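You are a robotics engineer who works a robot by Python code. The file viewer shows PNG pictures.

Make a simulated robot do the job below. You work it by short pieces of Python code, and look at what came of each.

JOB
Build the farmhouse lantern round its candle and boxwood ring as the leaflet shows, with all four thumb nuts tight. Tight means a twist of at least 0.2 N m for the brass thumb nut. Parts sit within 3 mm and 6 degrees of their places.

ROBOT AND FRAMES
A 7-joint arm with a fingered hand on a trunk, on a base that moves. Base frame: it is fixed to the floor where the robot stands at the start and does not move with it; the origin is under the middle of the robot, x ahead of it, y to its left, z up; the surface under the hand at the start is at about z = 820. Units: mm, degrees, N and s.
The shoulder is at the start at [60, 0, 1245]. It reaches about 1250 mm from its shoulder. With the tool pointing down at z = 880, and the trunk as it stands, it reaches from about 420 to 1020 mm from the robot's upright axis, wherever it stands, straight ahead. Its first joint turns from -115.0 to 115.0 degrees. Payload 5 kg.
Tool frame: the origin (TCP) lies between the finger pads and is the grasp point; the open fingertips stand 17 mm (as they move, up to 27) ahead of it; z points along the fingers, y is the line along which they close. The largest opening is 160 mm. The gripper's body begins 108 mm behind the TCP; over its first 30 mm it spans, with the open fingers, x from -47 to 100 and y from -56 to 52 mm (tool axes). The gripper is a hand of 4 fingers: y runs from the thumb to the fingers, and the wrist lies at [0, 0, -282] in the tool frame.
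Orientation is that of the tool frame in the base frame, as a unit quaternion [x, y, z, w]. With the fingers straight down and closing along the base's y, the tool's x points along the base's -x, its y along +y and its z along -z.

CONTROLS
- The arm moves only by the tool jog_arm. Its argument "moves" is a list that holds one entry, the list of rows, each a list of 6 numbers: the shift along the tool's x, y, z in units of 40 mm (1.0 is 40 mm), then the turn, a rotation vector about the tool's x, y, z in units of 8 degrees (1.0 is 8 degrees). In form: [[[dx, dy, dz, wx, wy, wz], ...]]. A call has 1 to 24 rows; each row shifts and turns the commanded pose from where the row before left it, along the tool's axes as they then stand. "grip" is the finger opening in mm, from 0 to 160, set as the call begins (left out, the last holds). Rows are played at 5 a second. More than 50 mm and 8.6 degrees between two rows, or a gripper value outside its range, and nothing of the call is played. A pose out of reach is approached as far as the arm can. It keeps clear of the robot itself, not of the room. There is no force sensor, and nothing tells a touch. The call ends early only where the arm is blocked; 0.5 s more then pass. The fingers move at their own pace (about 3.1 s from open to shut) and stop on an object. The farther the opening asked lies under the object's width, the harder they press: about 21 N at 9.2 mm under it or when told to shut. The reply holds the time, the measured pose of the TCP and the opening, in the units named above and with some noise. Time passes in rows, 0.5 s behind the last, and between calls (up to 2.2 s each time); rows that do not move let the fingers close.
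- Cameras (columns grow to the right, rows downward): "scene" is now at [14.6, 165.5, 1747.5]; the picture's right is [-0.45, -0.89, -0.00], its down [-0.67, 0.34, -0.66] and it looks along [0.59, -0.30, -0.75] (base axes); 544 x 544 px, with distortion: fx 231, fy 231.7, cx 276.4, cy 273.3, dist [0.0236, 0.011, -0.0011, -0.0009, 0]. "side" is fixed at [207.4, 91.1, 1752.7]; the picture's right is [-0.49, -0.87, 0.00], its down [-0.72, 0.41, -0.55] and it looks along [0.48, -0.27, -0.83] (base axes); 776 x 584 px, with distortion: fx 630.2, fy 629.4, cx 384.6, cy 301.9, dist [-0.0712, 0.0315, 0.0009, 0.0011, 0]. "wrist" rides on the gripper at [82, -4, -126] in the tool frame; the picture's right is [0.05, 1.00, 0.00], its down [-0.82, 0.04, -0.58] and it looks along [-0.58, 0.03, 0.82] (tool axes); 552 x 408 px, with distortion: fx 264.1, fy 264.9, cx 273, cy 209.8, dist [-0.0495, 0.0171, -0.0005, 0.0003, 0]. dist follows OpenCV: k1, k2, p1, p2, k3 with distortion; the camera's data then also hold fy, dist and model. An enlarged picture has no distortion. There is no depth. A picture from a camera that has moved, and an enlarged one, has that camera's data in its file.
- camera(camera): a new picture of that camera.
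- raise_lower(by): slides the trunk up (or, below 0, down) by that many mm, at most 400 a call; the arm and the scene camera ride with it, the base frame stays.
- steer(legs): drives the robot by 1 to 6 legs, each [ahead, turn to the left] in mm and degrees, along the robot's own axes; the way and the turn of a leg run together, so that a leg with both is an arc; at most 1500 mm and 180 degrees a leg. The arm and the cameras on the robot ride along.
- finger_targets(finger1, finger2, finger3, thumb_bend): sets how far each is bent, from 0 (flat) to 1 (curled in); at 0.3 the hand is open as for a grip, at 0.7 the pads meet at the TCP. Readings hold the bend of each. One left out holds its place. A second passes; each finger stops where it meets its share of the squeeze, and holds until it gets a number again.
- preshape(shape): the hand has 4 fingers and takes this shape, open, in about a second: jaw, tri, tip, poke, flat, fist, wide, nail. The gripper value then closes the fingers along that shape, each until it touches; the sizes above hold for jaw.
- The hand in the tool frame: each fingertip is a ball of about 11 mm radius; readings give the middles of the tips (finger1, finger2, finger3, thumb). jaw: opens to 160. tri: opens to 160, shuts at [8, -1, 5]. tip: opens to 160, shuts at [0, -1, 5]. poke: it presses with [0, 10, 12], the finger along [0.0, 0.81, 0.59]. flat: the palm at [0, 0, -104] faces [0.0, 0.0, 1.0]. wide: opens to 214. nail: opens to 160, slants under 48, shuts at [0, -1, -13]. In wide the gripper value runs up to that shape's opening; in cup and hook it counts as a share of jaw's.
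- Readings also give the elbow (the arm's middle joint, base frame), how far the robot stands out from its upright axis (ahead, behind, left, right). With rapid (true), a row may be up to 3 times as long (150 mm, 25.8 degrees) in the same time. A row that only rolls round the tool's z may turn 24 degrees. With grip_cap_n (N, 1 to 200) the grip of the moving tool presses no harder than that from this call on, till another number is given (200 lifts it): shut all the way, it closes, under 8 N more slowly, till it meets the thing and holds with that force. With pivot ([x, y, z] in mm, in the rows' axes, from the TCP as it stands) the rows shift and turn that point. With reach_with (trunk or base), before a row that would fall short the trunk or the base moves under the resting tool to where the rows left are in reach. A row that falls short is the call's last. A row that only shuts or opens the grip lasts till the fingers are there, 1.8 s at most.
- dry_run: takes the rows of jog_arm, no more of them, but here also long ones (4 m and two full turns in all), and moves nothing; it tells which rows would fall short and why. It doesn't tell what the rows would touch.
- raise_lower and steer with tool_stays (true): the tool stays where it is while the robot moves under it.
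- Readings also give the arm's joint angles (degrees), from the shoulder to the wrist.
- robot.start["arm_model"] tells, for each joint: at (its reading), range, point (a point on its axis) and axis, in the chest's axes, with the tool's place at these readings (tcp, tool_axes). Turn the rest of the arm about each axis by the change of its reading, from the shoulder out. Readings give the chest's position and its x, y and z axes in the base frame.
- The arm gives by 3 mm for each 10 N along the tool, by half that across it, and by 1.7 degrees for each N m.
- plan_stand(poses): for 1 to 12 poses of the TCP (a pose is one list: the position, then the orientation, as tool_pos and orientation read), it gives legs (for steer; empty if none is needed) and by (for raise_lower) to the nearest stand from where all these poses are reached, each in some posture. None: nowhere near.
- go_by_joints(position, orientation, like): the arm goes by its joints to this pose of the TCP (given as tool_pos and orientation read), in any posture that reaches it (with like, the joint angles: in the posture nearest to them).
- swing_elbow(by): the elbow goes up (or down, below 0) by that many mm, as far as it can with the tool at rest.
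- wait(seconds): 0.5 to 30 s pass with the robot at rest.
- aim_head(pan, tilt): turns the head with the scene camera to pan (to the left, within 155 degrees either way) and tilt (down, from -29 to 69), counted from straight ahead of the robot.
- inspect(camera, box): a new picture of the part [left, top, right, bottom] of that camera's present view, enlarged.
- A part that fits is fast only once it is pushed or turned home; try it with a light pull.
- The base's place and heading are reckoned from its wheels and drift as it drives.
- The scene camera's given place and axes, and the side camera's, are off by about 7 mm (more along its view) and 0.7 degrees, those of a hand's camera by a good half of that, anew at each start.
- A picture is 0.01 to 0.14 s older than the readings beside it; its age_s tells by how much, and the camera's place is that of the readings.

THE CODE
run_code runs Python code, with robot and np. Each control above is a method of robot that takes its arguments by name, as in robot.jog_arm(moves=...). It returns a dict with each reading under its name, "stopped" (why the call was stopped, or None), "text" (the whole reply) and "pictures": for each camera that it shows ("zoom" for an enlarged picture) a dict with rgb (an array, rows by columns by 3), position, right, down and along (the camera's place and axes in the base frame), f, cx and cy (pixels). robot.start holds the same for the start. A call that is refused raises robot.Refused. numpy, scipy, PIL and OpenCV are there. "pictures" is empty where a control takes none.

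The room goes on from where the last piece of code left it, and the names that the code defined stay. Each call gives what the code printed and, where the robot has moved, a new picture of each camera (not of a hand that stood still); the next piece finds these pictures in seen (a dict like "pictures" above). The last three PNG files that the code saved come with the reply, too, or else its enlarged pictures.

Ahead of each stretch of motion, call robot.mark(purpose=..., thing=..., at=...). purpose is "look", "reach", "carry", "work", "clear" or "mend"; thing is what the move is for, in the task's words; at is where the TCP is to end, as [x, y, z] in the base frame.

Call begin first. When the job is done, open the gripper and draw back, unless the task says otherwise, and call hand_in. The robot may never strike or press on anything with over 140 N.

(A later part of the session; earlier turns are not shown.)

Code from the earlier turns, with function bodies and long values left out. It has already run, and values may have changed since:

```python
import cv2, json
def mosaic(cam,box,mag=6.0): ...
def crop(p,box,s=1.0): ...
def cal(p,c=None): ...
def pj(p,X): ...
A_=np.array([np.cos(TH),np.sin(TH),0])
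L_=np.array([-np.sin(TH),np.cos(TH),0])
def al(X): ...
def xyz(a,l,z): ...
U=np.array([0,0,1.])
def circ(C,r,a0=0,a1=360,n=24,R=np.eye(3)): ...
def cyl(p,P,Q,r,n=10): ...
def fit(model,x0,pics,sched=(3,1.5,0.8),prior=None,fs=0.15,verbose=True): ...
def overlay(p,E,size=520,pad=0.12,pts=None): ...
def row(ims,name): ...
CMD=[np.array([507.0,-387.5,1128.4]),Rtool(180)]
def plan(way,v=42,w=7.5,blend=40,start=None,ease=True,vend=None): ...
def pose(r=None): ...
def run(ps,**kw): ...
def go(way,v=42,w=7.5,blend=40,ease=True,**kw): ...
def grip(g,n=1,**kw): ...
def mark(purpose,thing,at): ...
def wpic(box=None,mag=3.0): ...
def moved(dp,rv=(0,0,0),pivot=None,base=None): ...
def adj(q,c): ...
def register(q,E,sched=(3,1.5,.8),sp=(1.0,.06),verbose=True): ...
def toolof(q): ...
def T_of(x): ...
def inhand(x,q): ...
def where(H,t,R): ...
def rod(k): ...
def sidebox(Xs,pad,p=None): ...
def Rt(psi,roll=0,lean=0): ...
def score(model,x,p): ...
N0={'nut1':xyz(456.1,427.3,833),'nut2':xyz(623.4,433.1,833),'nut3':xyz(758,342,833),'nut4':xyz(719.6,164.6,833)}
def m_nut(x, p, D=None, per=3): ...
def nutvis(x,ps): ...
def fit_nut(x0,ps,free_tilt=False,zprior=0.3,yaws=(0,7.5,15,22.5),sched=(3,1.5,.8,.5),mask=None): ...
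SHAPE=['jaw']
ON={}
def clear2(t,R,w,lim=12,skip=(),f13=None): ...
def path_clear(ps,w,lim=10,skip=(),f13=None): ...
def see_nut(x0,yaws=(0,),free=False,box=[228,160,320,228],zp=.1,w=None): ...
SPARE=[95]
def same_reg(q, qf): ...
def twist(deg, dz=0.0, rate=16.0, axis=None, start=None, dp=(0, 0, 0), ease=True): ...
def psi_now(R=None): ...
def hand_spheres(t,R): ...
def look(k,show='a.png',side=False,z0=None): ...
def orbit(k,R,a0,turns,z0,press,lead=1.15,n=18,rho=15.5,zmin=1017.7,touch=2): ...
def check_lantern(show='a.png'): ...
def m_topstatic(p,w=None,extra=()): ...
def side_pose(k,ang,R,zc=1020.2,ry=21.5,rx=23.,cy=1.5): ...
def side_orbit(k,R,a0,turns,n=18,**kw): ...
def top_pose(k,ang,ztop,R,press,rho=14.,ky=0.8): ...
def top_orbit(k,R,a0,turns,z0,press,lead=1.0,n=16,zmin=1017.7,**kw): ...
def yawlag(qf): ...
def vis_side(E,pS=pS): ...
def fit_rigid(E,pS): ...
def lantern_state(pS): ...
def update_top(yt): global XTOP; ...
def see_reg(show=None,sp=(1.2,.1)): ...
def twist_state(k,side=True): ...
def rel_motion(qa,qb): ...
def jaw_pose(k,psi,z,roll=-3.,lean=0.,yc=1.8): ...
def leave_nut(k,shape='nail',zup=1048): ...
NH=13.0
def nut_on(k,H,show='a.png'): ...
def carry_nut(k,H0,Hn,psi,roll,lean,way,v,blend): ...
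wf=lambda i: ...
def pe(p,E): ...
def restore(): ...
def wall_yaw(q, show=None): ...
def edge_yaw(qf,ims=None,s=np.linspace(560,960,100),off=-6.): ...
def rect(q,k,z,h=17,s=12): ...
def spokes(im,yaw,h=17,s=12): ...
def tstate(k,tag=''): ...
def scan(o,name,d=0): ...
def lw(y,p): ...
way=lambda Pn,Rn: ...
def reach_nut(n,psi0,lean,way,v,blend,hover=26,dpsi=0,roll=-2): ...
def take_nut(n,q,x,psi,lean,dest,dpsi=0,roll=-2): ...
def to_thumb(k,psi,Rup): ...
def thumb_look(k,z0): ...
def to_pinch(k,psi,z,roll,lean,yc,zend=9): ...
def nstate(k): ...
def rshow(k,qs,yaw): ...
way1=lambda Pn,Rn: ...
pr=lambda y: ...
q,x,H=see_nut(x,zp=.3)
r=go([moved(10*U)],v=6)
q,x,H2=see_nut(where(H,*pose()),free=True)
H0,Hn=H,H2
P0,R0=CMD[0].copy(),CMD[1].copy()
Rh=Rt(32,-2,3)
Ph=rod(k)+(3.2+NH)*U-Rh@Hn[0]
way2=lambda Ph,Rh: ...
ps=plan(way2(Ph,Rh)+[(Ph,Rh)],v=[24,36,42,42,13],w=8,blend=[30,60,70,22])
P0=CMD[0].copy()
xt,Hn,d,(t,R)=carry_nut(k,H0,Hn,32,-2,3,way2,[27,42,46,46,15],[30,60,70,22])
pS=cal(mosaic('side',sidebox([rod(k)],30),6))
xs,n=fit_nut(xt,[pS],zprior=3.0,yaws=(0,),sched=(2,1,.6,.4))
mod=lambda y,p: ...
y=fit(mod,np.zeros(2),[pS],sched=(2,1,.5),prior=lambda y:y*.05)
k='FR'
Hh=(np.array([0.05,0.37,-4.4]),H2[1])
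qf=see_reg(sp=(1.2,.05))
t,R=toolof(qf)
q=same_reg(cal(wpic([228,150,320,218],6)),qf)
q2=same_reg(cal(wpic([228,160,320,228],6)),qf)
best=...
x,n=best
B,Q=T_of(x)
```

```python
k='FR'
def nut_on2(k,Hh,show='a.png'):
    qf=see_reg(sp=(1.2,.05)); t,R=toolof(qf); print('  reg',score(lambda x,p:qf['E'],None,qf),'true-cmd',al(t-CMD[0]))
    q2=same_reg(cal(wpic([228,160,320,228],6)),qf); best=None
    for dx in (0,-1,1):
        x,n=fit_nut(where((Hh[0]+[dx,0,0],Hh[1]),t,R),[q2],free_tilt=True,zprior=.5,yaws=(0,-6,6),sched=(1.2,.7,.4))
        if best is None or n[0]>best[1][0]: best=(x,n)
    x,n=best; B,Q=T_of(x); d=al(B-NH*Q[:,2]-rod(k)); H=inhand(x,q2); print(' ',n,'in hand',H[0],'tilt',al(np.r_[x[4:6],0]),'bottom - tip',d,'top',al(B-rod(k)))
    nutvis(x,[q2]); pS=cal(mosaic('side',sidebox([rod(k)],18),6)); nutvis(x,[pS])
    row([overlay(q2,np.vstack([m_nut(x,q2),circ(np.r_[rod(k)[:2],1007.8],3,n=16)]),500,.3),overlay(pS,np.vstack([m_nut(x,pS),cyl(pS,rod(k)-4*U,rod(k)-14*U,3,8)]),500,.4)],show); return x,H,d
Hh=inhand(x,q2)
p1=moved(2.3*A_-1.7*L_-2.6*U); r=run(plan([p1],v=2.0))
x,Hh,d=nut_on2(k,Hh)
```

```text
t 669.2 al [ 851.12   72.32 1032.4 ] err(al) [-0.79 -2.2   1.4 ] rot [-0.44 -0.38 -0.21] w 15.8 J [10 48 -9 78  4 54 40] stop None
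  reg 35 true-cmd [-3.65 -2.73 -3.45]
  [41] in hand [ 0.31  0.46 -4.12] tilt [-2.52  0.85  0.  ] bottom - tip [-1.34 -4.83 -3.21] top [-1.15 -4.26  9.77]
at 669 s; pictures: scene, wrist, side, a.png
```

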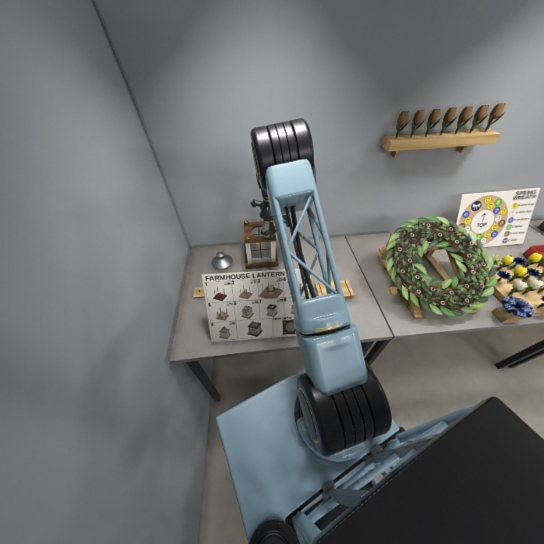

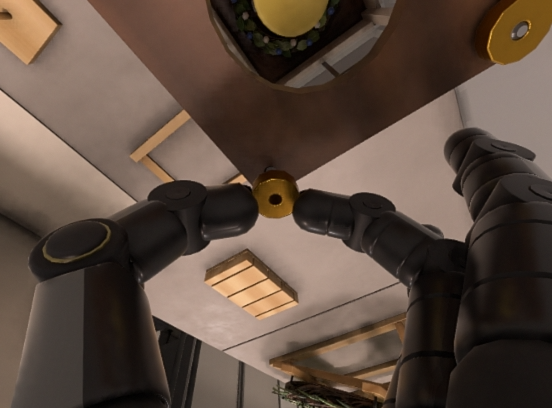

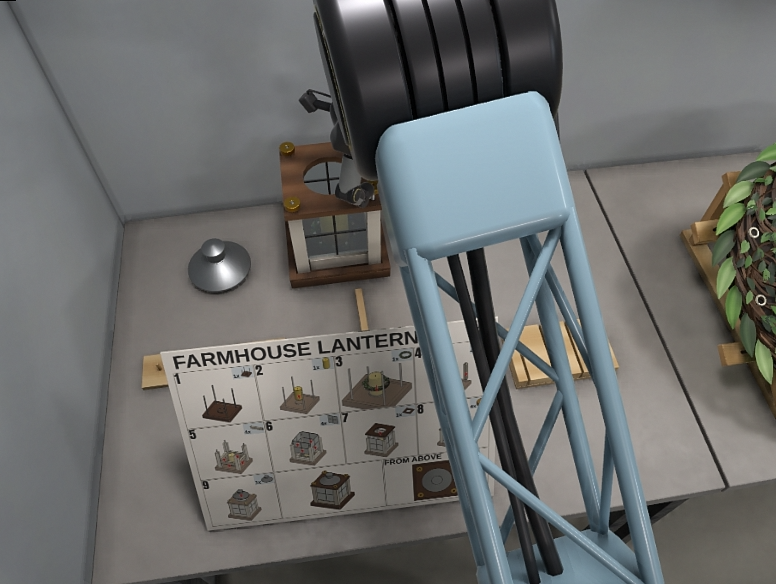

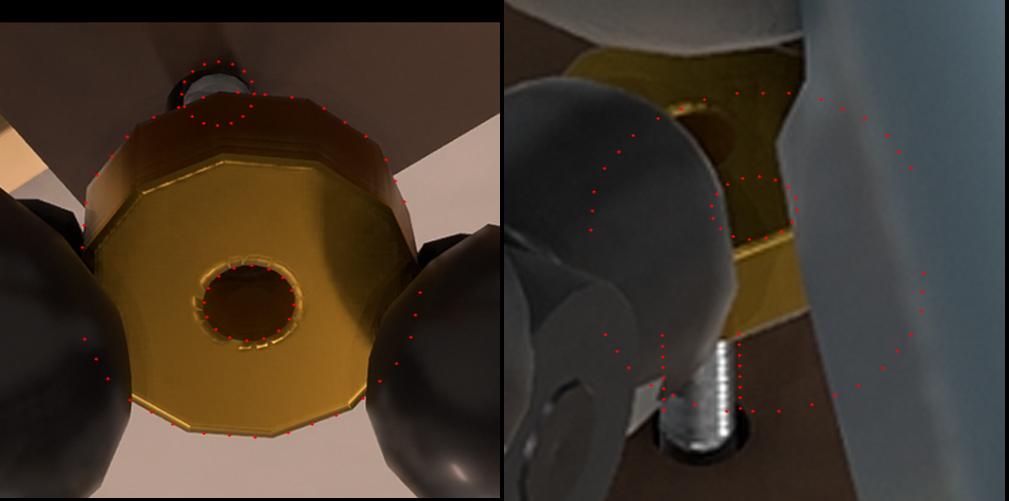

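```python
BIAS=[xyz(-2.2,1.66,1.3)]
def see_reg(show=None,sp=(1.2,.1)):
    q0=cal(wpic([0,0,552,408],2.5)); E=m_topstatic(q0); t0,R0=toolof(q0); best=None
    d0=CMD[0]+BIAS[0]-t0
    for d in (np.zeros(3),d0,d0/2,CMD[0]-t0):
        for sched in ((3,1.5,.8,.5),(1.5,.8,.5)):
            qf=register(adj(q0,np.r_[d,0,0,0]),E,sched=sched,sp=sp,verbose=False); n=score(lambda x,p:E,None,qf); qf['reg']=qf['reg']+np.r_[d,0,0,0]
            n-=np.linalg.norm(qf['reg'][:3])*.3
            if best is None or n>best[0]: best=(n,qf)
    qf=best[1]; qf['E']=E; BIAS[0]=toolof(qf)[0]-CMD[0]; return qf
x,Hh,d=nut_on2(k,Hh)
```

```text
reg 41 true-cmd [-1.6   0.13  1.42]
  [41] in hand [ 0.29  0.47 -4.08] tilt [-2.54  0.86  0.  ] bottom - tip [ 0.7  -2.01  1.62] top [ 0.89 -1.43 14.61]
at 669 s; pictures: a.png
```

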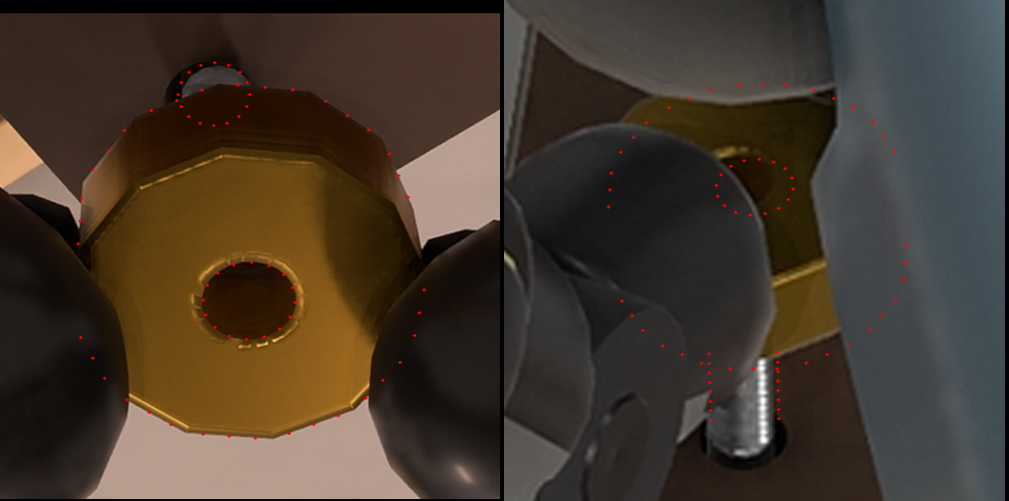

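```python
k='FR'
qf=see_reg(sp=(1.2,.05)); t,R=toolof(qf)
q2=same_reg(cal(wpic([228,160,320,228],6)),qf); pS=cal(mosaic('side',sidebox([rod(k)],18),6))
def big(p,E,X,h,size=900):
    u=pj(p,np.array([X]))[0]; s=h*p['f']/((X-p['position'])@p['along']); c=crop(p,[u[0]-s,u[1]-s,u[0]+s,u[1]+s],size/(2*s)); im=np.clip(c['rgb']*1.8,0,255).astype(np.uint8)
    for v in pj(c,E[:,:3]): cv2.circle(im,(int(v[0]*16),int(v[1]*16)),20,(255,0,0),-1,cv2.LINE_AA,4)
    return im
x5=x.copy(); nutvis(x5,[pS,q2])
Es=m_nut(x5,pS); Er=np.vstack([cyl(pS,rod(k)-4*U,rod(k)-14*U,3,8),circ(np.r_[rod(k)[:2],1007.8],3,n=16)])
row([big(pS,np.vstack([Es,Er]),rod(k)+4*U,20),big(q2,np.vstack([m_nut(x5,q2),circ(np.r_[rod(k)[:2],1007.8],3,n=16),qf['E']]),rod(k)+8*U,20)],'a.png')
print(al(x5[:3]-rod(k)),x5[3:])
```

```text
[ 0.89 -1.43 14.61] [-46.75  -2.07   1.71]
at 669 s; pictures: a.png
```

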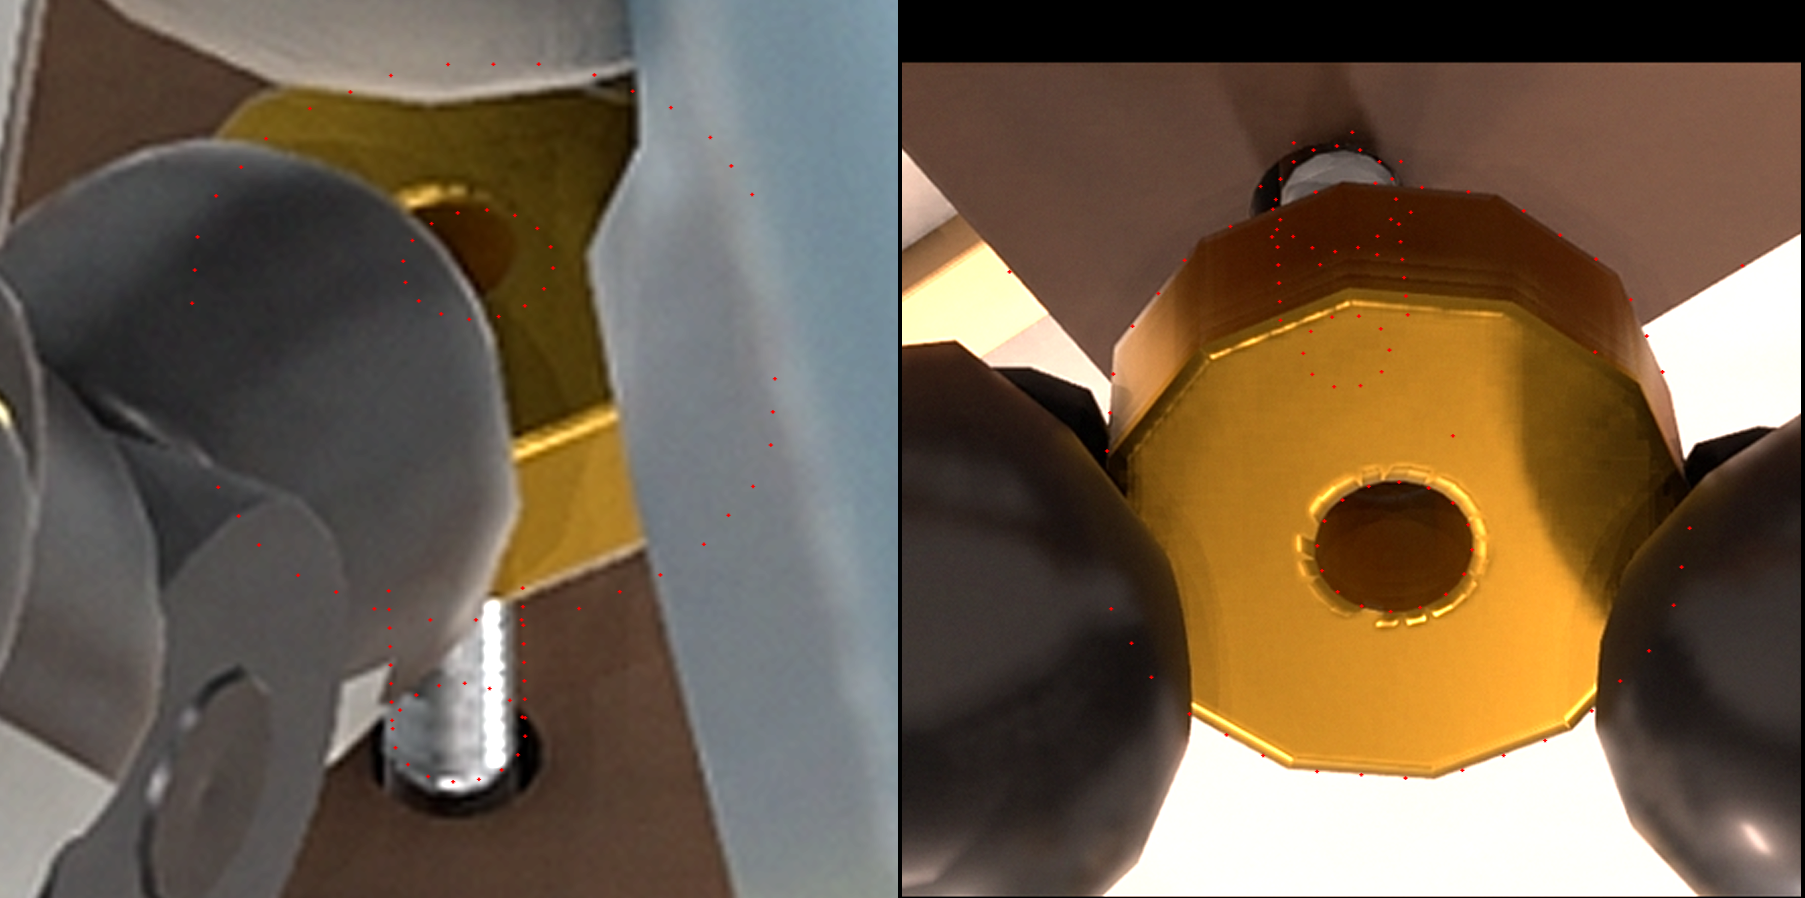

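```python
k='FR'
c=-0.8*A_+0.6*L_
p1=moved(c-1.0*U); p2=moved(c-6.0*U)
r=run(plan([p1,p2],v=[1.3,1.7],blend=0.3)); print(r['fingertips'],r['gripper_width'])
x,Hh,d=nut_on2(k,Hh)
```

```text
t 670.6 al [ 850.07   73.63 1025.6 ] err(al) [-1.03 -1.49  0.6 ] rot [-0.44 -0.38 -0.21] w 15.8 J [10 48 -9 78  4 54 40] stop None
[[30.2, 93.7, 5.4], [0.3, 18.1, -11.9], [-30.4, 94.8, 3.9], [-0.1, -20.5, -13.8]] 15.8
  reg 44 true-cmd [-1.33  0.56  0.74]
  [42] in hand [ 0.29  0.48 -4.05] tilt [-2.95  1.9   0.  ] bottom - tip [-0.06 -1.1  -5.08] top [ 0.38 -0.43  7.89]
at 671 s; pictures: scene, wrist, side, a.png
```

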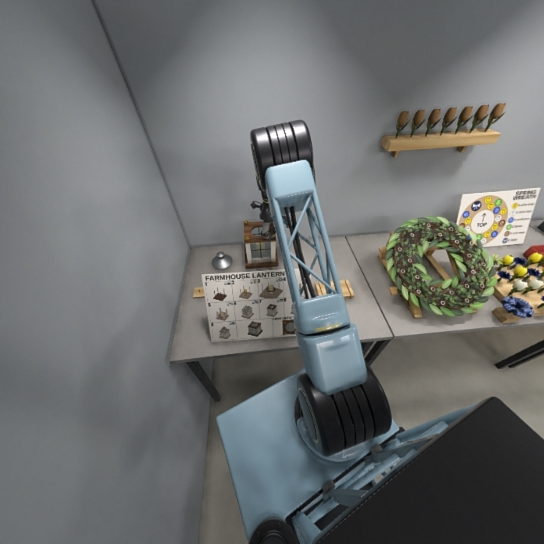

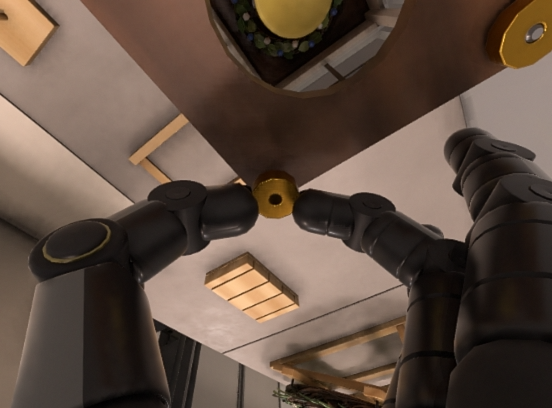

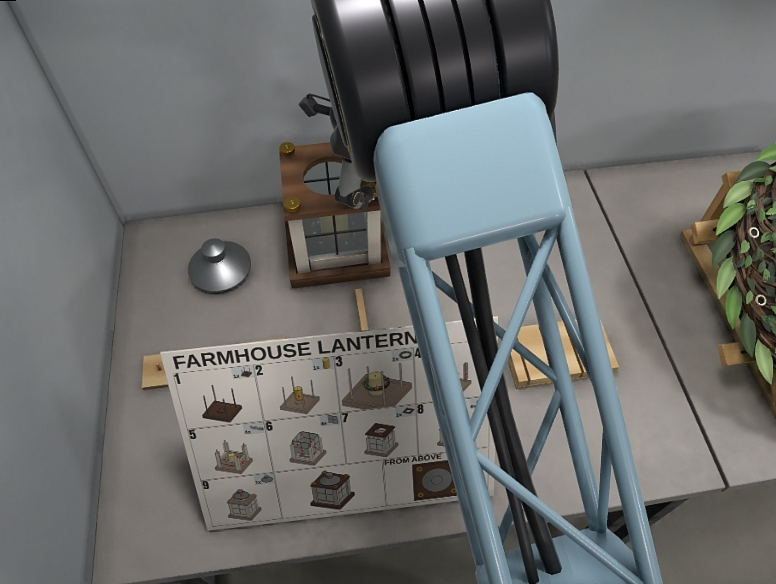

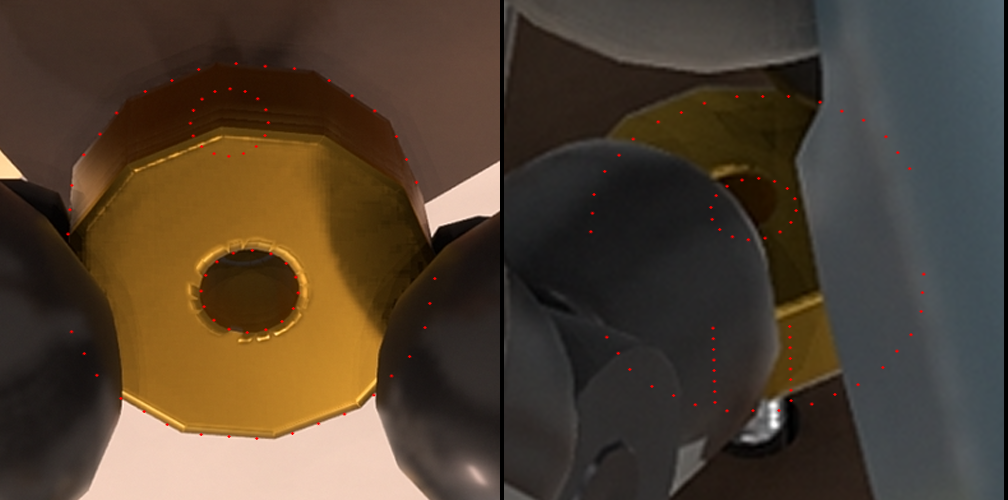

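```python
k='FR'
p2=moved(-6.5*U-0.2*A_)
r=run(plan([p2],v=2.4)); print(r['fingertips'],r['gripper_width'])
ON[k]=1024.8
x,xs,(t,R)=look(k,show='b.png',side=False)
assert abs(x[2]-1024.7)<.6
ps=twist(20,-0.6,rate=7,axis=rod(k)); print(path_clear(ps,15,12,skip=('rod'+k,'nut'+k)))
mark('work','thumb nut',ps[-1][0])
r=run(ps); print(r['fingertips'])
x,xs,(t,R)=look(k,side=False)
```

```text
t 671.7 al [ 849.44   73.6  1019.9 ] err(al) [-1.47 -1.52  1.4 ] rot [-0.37 -0.48 -0.21] w 15.9 J [10 49 -9 79  4 53 40] stop None
[[30.2, 93.7, 5.4], [0.3, 18.1, -11.9], [-30.4, 94.8, 3.9], [-0.1, -20.5, -13.8]] 15.9
  wrist nut FR top 1024.94 off [-0.01 -0.24] yaw 7.3 48 / 56 tip pts 16
  true-cmd [-1.41  0.34  1.65] rot [-0.38 -0.38  0.  ]
{'lantern': 11.0}
 t 673.0 al [ 848.87   73.7  1019.7 ] err(al) [-1.57 -1.16  1.8 ] rot [-0.09 -0.33 -0.32] w 15.9 J [  8  50 -14  78   8  55  56] stop None
[[30.2, 93.7, 5.4], [0.3, 18.1, -11.9], [-30.4, 94.8, 3.9], [-0.1, -20.5, -13.8]]
  wrist nut FR top 1024.92 off [-0.02 -0.24] yaw 22.9 46 / 49 tip pts 9
  true-cmd [-1.06  0.81  2.11] rot [-0.18 -0.33  0.54]
at 673 s; pictures: scene, wrist, side, b.png, a.png
```

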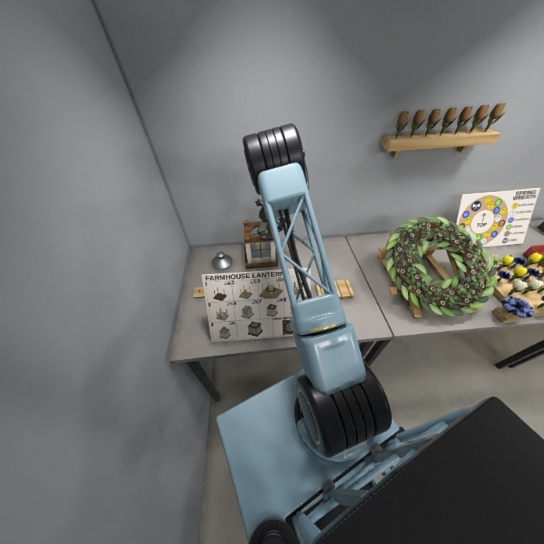

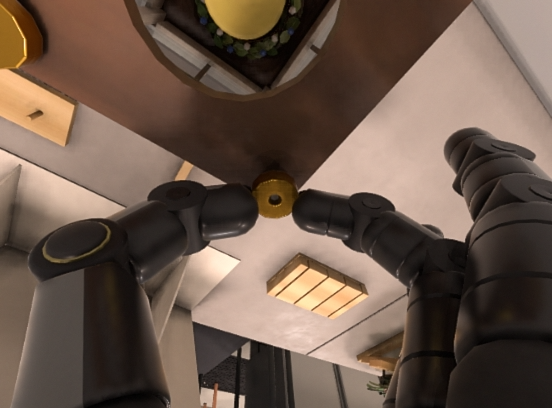

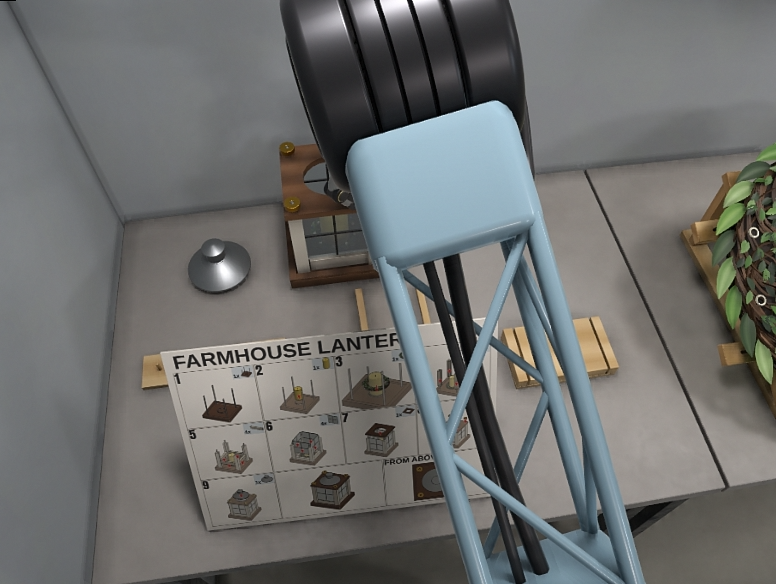

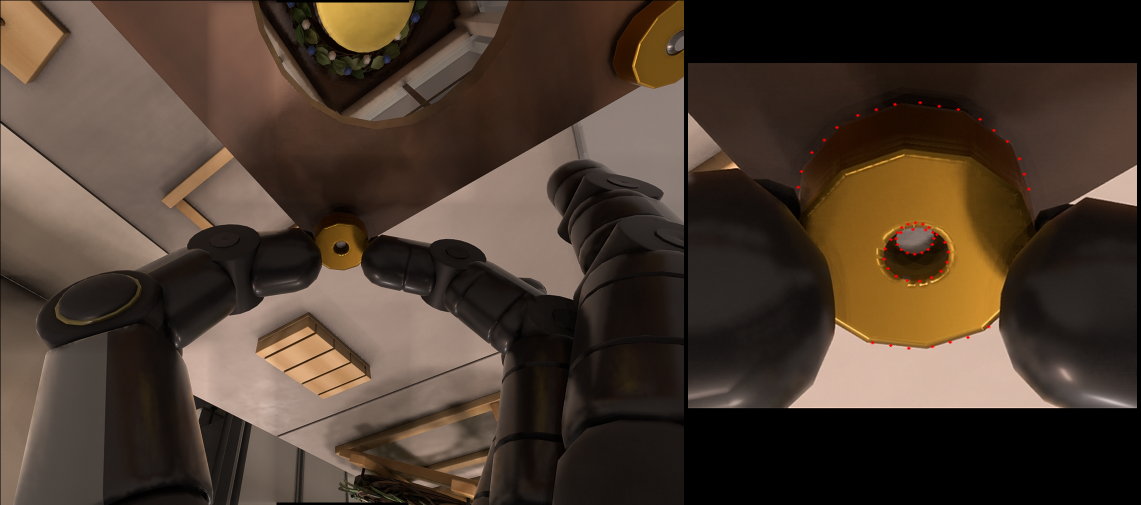

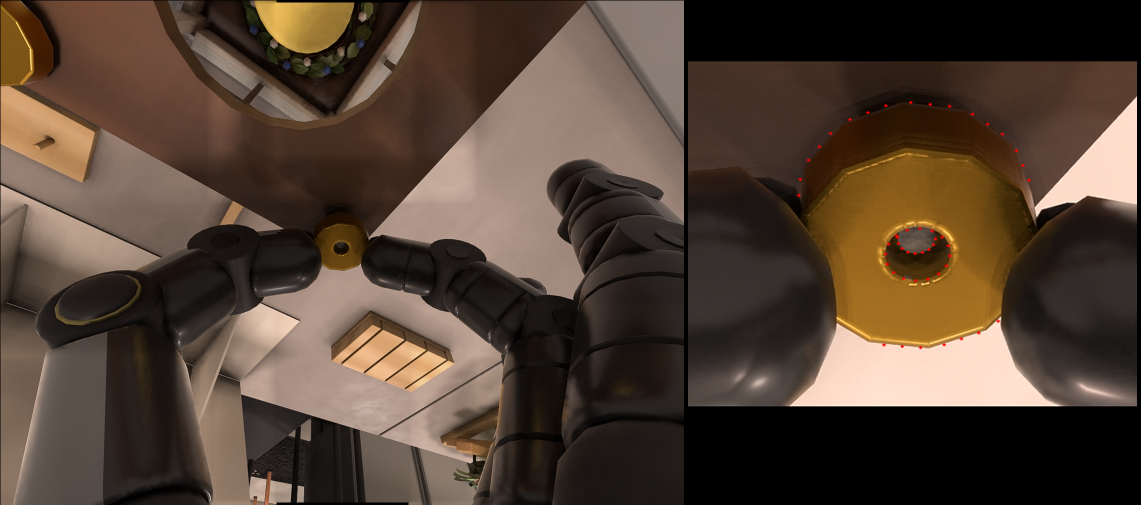

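```python
k='FR'; ON[k]=1024.75
CMD[0]=CMD[0]+xyz(-1.0,0.3,0.6); BIAS[0]=np.zeros(3)
Ro,a0,e=to_thumb(k,15,Rt(13,-3,2))
```

```text
t 674.5 al [ 848.52   75.17 1018.4 ] err(al) [-0.92  0.01 -0.1 ] rot [-0.39 -0.49 -0.2 ] w 26.3 J [  8  50 -14  78   8  55  56] stop None
   tips [[29.5, 123.0, -14.0], [0.0, 23.8, -12.7], [-30.4, 124.3, -13.9], [-0.6, -26.4, -14.2]] bend [0.03, 0.69, 0.02, 0.53]
{}
 t 675.8 al [ 849.39   75.4  1044.9 ] err(al) [-0.05  0.24 -0.86] rot [-0.13 -0.02 -0.17] w 26.3 J [  7  48 -14  78   8  56  56] stop None
 t 676.7 al [ 849.04   75.48 1045.1 ] err(al) [-0.4   0.32 -0.66] rot [-0.08  0.13 -0.17] w 156.5 J [  7  48 -14  78   8  56  56] stop None
6 {}
 t 678.3 al [ 894.49   12.06 1049.6 ] err(al) [-0.76 -1.92  1.16] rot [-0.36 -0.15 -0.51] w 158.6 J [ 13  51 -13  71   8  56  50] stop None
[[29.4, 90.9, 5.8], [0.0, 89.6, 6.3], [-30.1, 90.8, 6.1], [-0.1, -92.9, 4.2]]
  wrist nut FR top 1024.39 off [-0.09  0.05] yaw 11.4 45 / 58 tip pts 16
  true-cmd [ 0.66 -0.75  0.19] rot [-0.13 -0.08 -0.27]
  side nut FR top 1024.61 off [-0.07  0.43] yaw 18.3 21 / 21 tip pts 0
thumb true-cmd [ 0.99 -0.65  0.26]
at 678 s; pictures: scene, wrist, side, a.png
```

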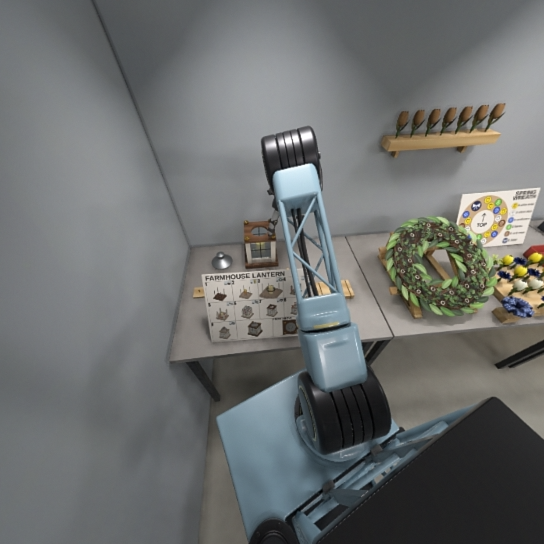

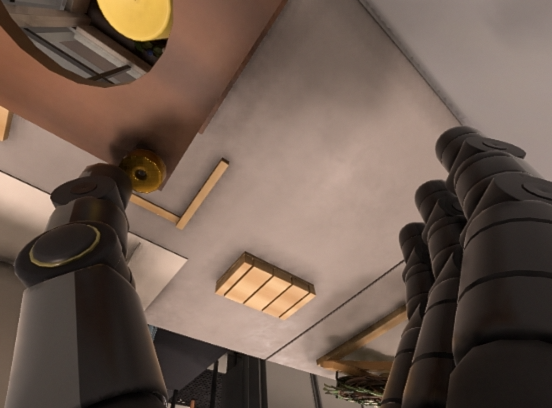

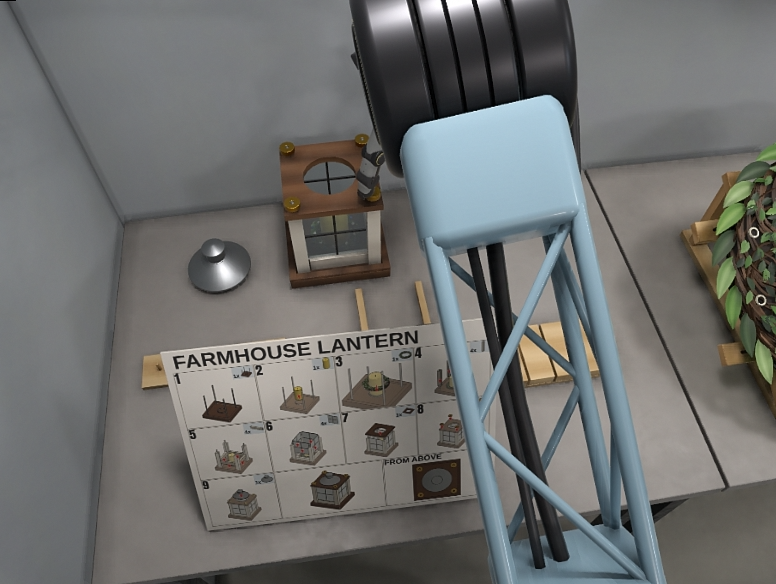

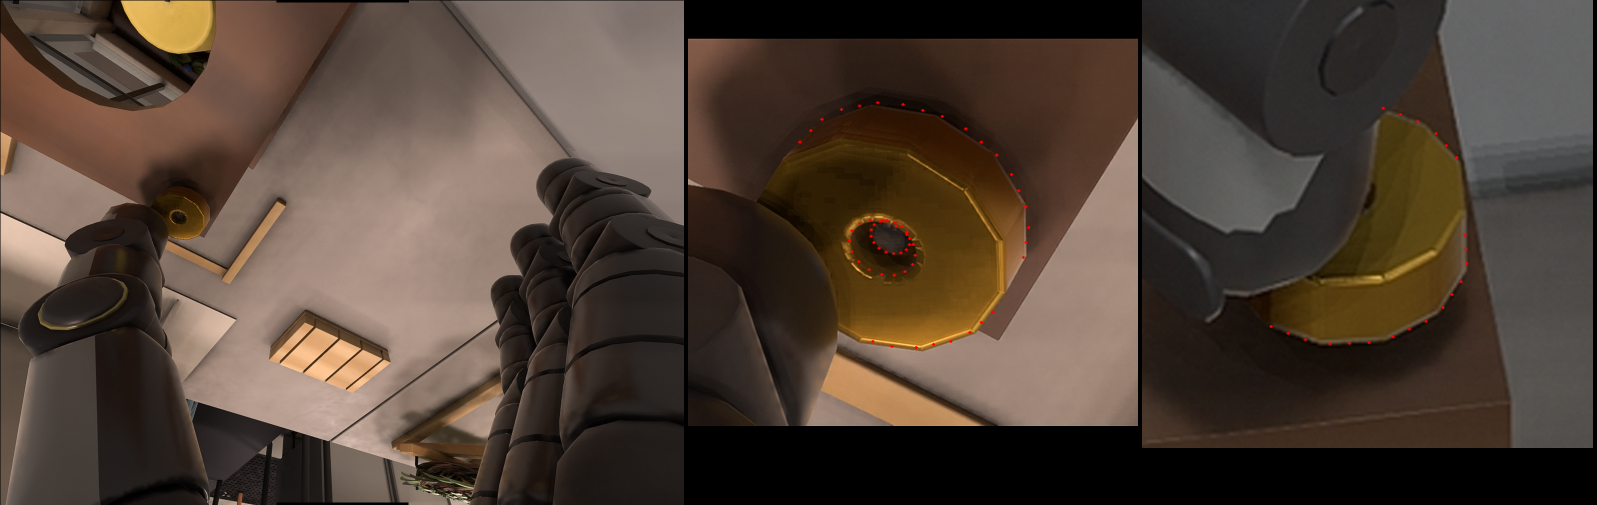

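```python
k='FR'
CMD[0]=CMD[0]+e*.6; BIAS[0]=BIAS[0]-e*.6
KY=.3
mark('work','thumb nut',top_pose(k,a0,1020.8,Ro,7,rho=13.8,ky=KY)[0])
ps=[top_pose(k,a0,ON[k],Ro,2.5,rho=13.5,ky=KY),top_pose(k,a0-5,ON[k],Ro,6.0,rho=13.5,ky=KY)]+top_orbit(k,Ro,a0,5,ON[k],6.8,lead=.7,n=14,zmin=1020.8,rho=13.8,ky=KY)
r=run(ps); print(r['fingertips'])
x,xs=thumb_look(k,1021.5)
```

```text
t 694.1 al [ 896.05    9.66 1039.6 ] err(al) [-0.22 -2.91  3.96] rot [0.83 0.53 0.18] w 158.9 J [ 14  52 -13  70   9  57  48] stop None
[[29.4, 90.9, 5.8], [0.0, 89.6, 6.3], [-30.1, 90.8, 6.1], [0.0, -92.8, 4.3]]
  wrist nut FR top 1021.51 off [-0.24 -0.05] yaw 23.1 42 / 44 tip pts 10
  true-cmd [-0.58 -1.06  4.59] rot [0.75 0.53 0.34]
  side nut FR top 1021.18 off [-0.11  0.56] yaw 22.3 19 / 19 tip pts 0
thumb true - rod [-7.91  8.12 10.26]  cmd [-6.91  9.51  4.  ]
at 694 s; pictures: scene, wrist, side, a.png
```

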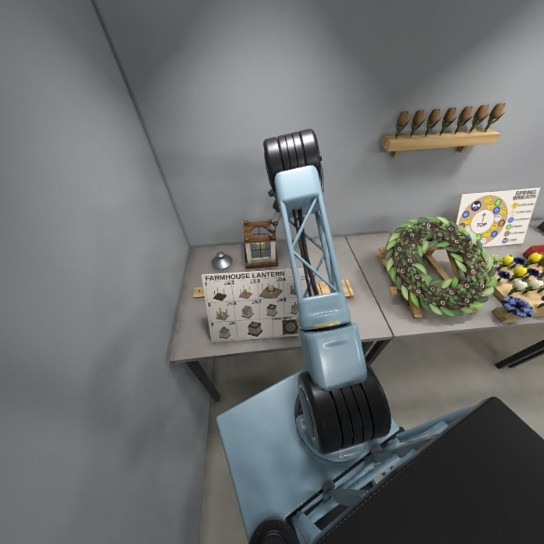

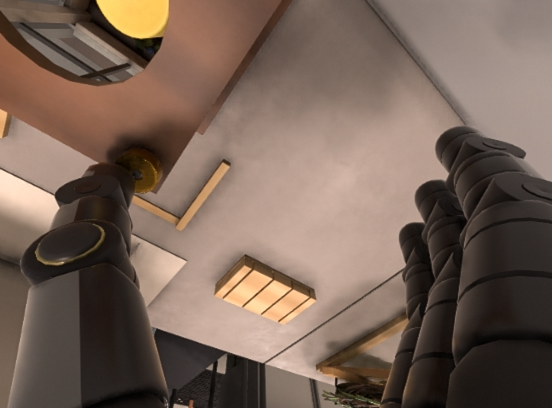

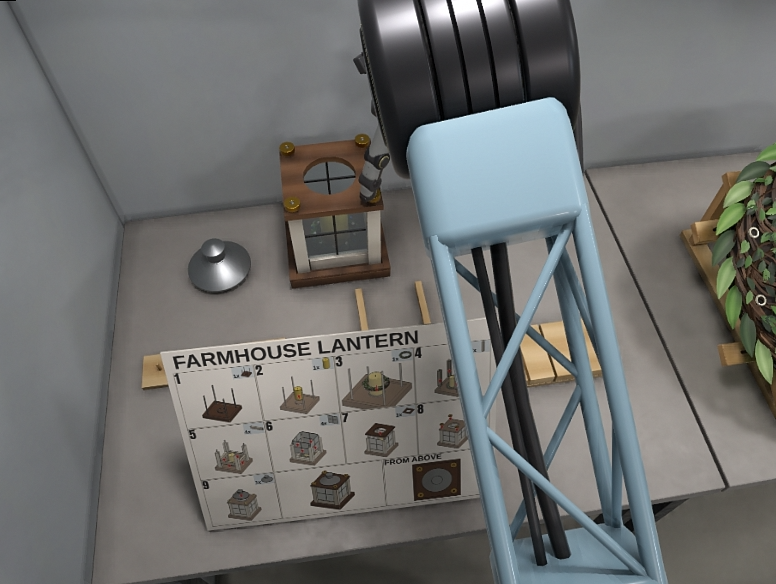

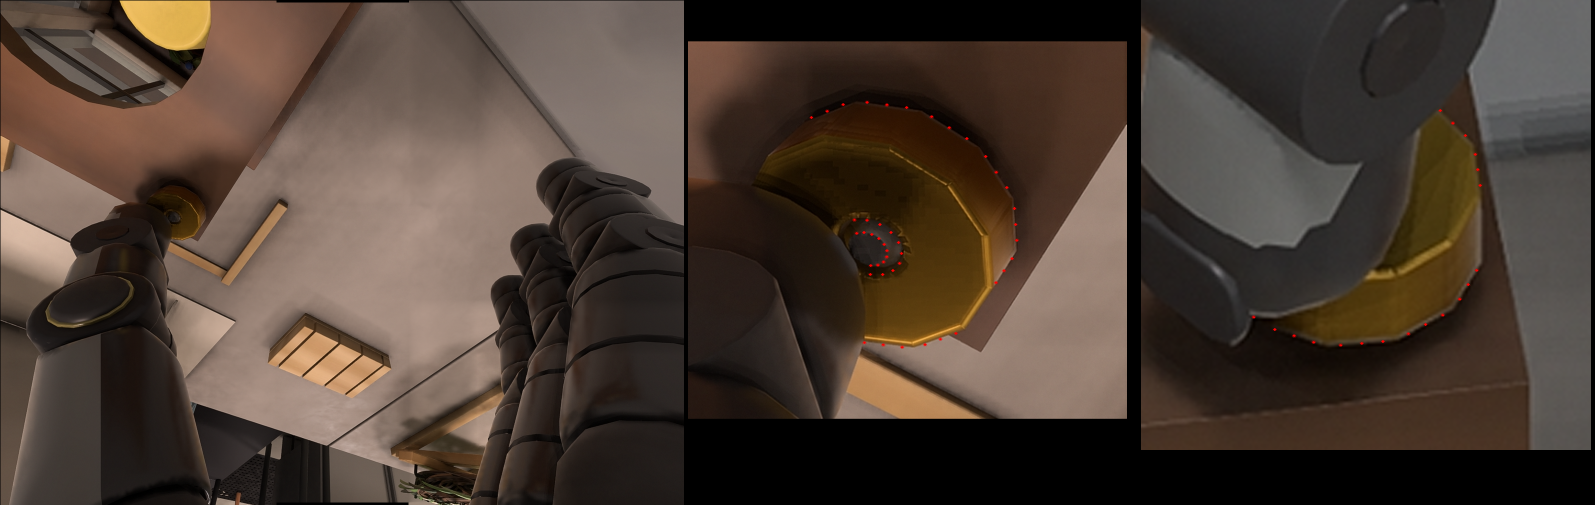

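```python
k='FR'; ON[k]=1020.8
ps=top_orbit(k,Ro,a0,1,1020.8,7.0,n=14,zmin=1020.8,rho=13.8,ky=.2)
r=run(ps+[ps[-1]]); print(r['fingertips'])
x,xs=thumb_look(k,1020.8)
```

```text
t 697.4 al [ 894.37    9.87 1040.4 ] err(al) [-1.53 -3.22  5.41] rot [0.69 0.32 0.18] w 160.0 J [ 14  52 -12  71   8  57  49] stop None
[[29.4, 90.9, 5.8], [0.0, 89.6, 6.3], [-30.1, 90.8, 6.1], [0.0, -92.8, 4.3]]
  wrist nut FR top 1020.87 off [-0.23  0.  ] yaw 0.5 38 / 41 tip pts 9
  true-cmd [-0.75 -1.79  4.57] rot [0.73 0.39 0.29]
  side nut FR top 1020.64 off [-0.15  0.57] yaw 29.2 18 / 18 tip pts 0
thumb true - rod [-8.38  7.94  9.43]  cmd [-7.29 10.03  3.35]
at 697 s; pictures: scene, wrist, side, a.png
```

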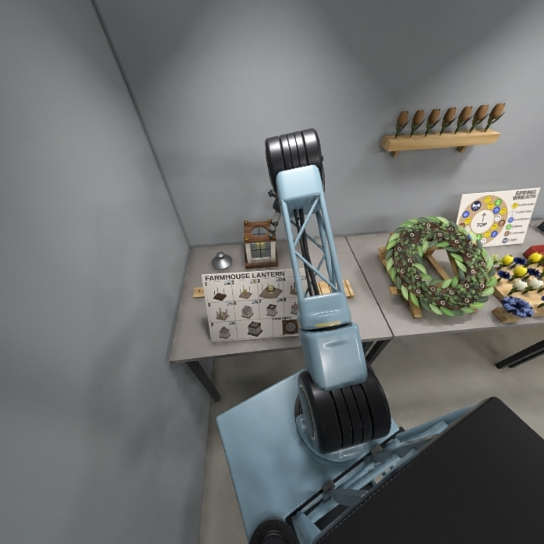

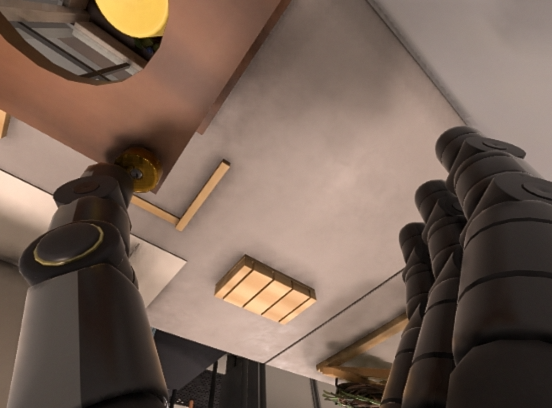

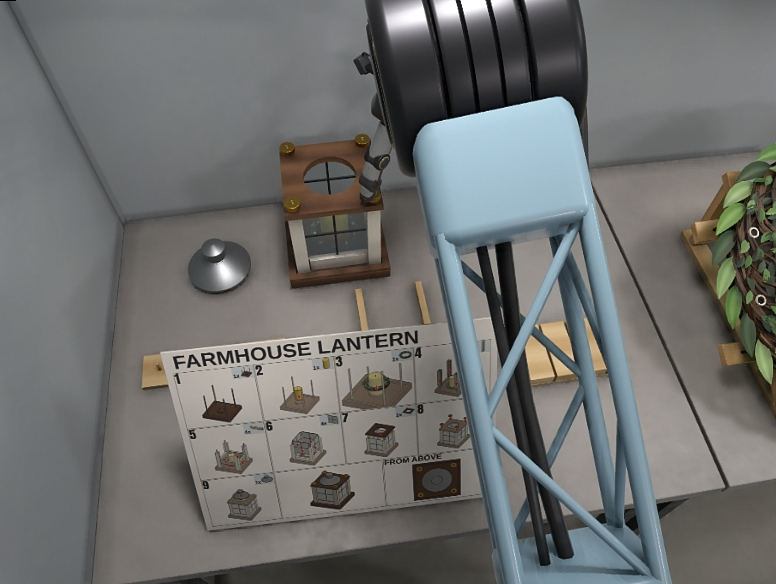

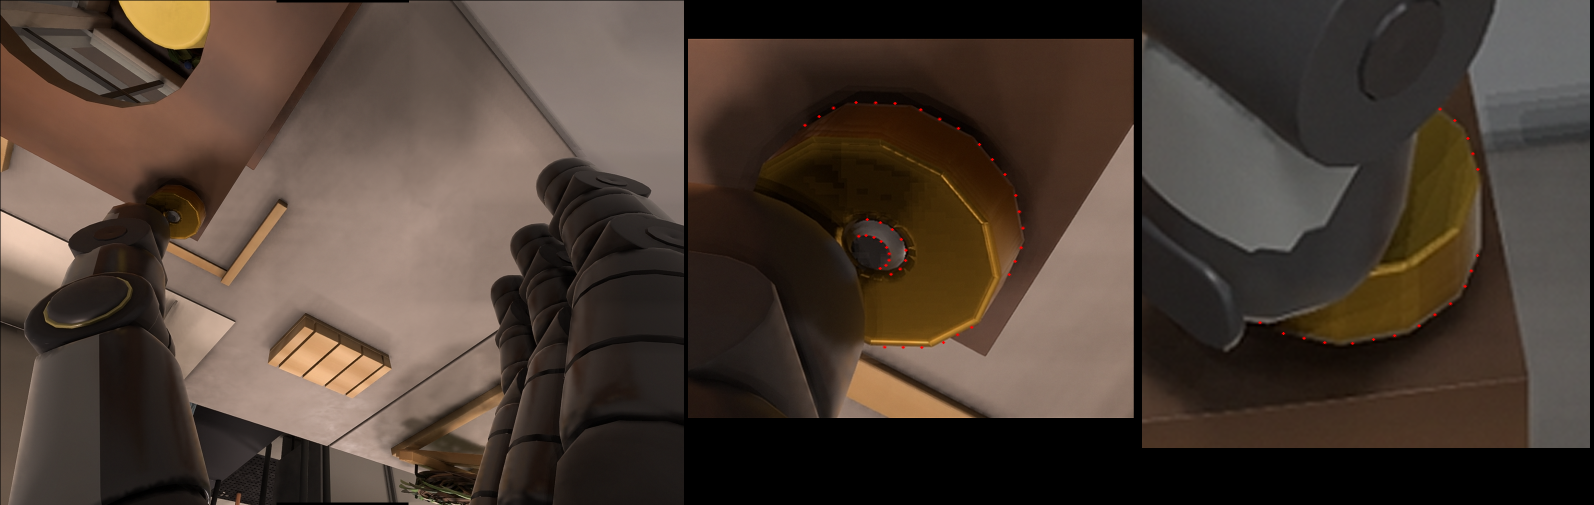

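```python
k='FR'; BIAS[0]=np.zeros(3)
for psi_ in (75,45,15,-15): print(psi_,clear2(*jaw_pose(k,psi_,1026.8,-3.5,0,3.2),35,20,skip=('rodFR',)))
pg,x,t,R=to_pinch(k,75,1026.8,-3.5,0.0,3.2)
```

```text
75 {'lantern': 3.3, 'nutFR': 1.4}
45 {'lantern': 3.3, 'nutFR': 1.4}
15 {'lantern': 3.0, 'nutFR': 1.4}
-15 {'lantern': 2.4, 'nutFR': 1.4}
 t 698.1 al [ 893.77   14.78 1044.1 ] err(al) [-1.19  0.4   1.11] rot [-0.01 -0.07 -0.17] w 160.0 J [ 13  51 -12  72   8  56  50] stop None
18 {'rodFR': 7.1, 'nutFR': 3.8}
 t 701.9 al [ 844.72   74.47 1035.9 ] err(al) [-1.75 -1.49  0.3 ] rot [-0.31 -0.18 -0.22] w 35.0 J [19 45  3 83 -3 48  0] stop None
[[29.9, 27.9, 6.5], [0.2, 28.5, 6.2], [-30.5, 27.7, 5.8], [0.1, -32.1, 3.9]]
  wrist nut FR top 1020.83 off [ 0.35 -0.71] yaw 28.0 67 / 68 tip pts 16
  true-cmd [-0.61 -0.55  1.19] rot [-0.21 -0.02  0.3 ]
at 702 s; pictures: scene, wrist, side, a.png
```

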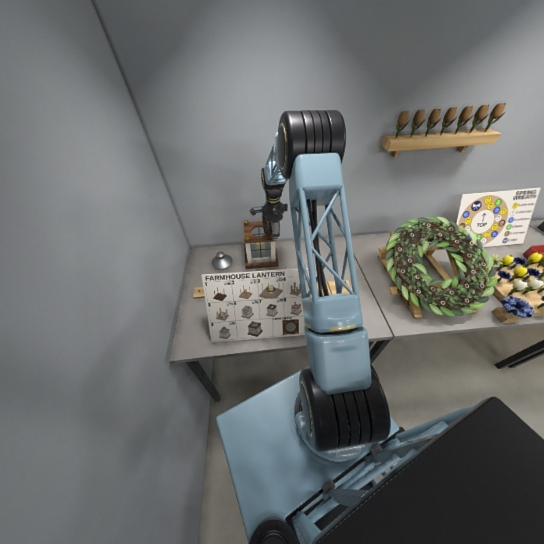

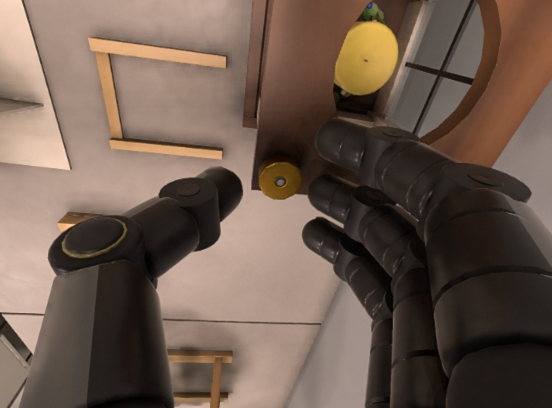

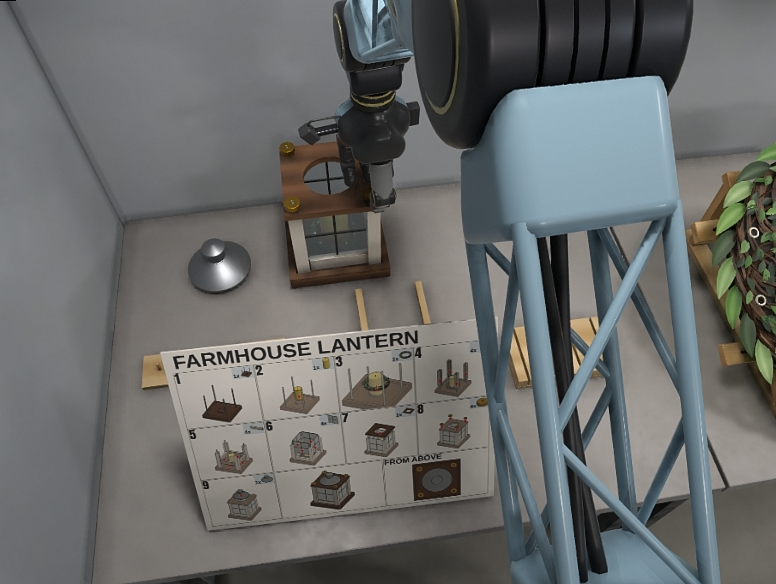

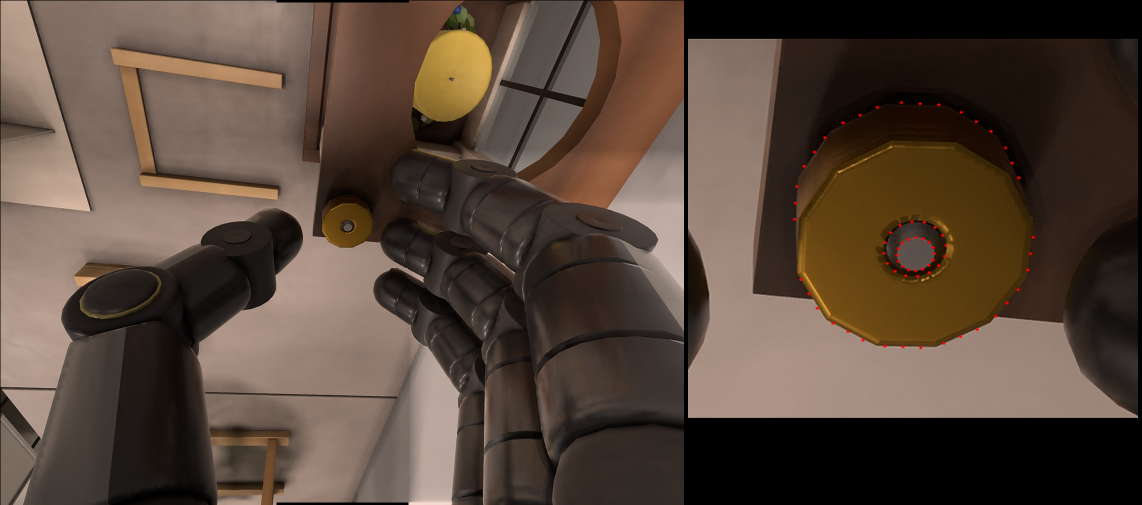

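```python
k='FR'
CMD[0]=CMD[0]+xyz(-0.8,0.1,0.9); BIAS[0]=np.zeros(3)
ps=plan([pg],v=4,w=2); r=run(ps)
mark('work','thumb nut',pg[0])
r=run([pg]*4,grip=10,grip_cap_n=200); print(r['fingertips'])
c0=nstate(k)
ps=twist(45,-0.1,rate=7.5,axis=rod(k)); r=run(ps); c1=nstate(k)
rshow(k,(c0,c1),c0[0][3])
```

```text
t 703.2 al [ 847.3    75.56 1024.6 ] err(al) [ 0.83 -0.39 -2.  ] rot [-0.31 -0.18 -0.22] w 35.0 J [19 46  3 83 -3 47  0] stop None
 t 705.1 al [ 846.8    75.48 1024.5 ] err(al) [ 0.32 -0.48 -2.1 ] rot [-0.22 -0.24 -0.21] w 15.7 J [19 46  3 83 -3 47  0] stop None
[[29.7, 10.3, 3.7], [-0.3, 22.5, 7.0], [-29.5, 9.6, 3.4], [-0.3, -18.4, 2.7]]
  psi 75.0 nut yaw 27.1 top 1020.88 flat offset -3.1 | yaw lag cam 0.14 read -0.21 inl 31 / 63 tips [-0.3, 22.5, 7.0] [-0.3, -18.4, 2.7]
   nut in tool [-0.22  4.27  4.47] true-cmd [-0.97 -0.14 -1.62]
 t 707.1 al [ 846.02   75.82 1023.3 ] err(al) [-1.21 -2.7  -3.2 ] rot [-0.33  0.17 -0.1 ] w 14.7 J [ 10  47 -10  82   6  49  40] stop None
  psi 30.0 nut yaw 10.8 top 1020.83 flat offset -4.6 | yaw lag cam 0.34 read -0.1 inl 32 / 76 tips [0.5, 24.0, 6.7] [0.7, -19.5, 4.0]
   nut in tool [2.2  4.14 4.84] true-cmd [-2.13 -1.29 -1.11]
at 707 s; pictures: scene, wrist, side, a.png
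```

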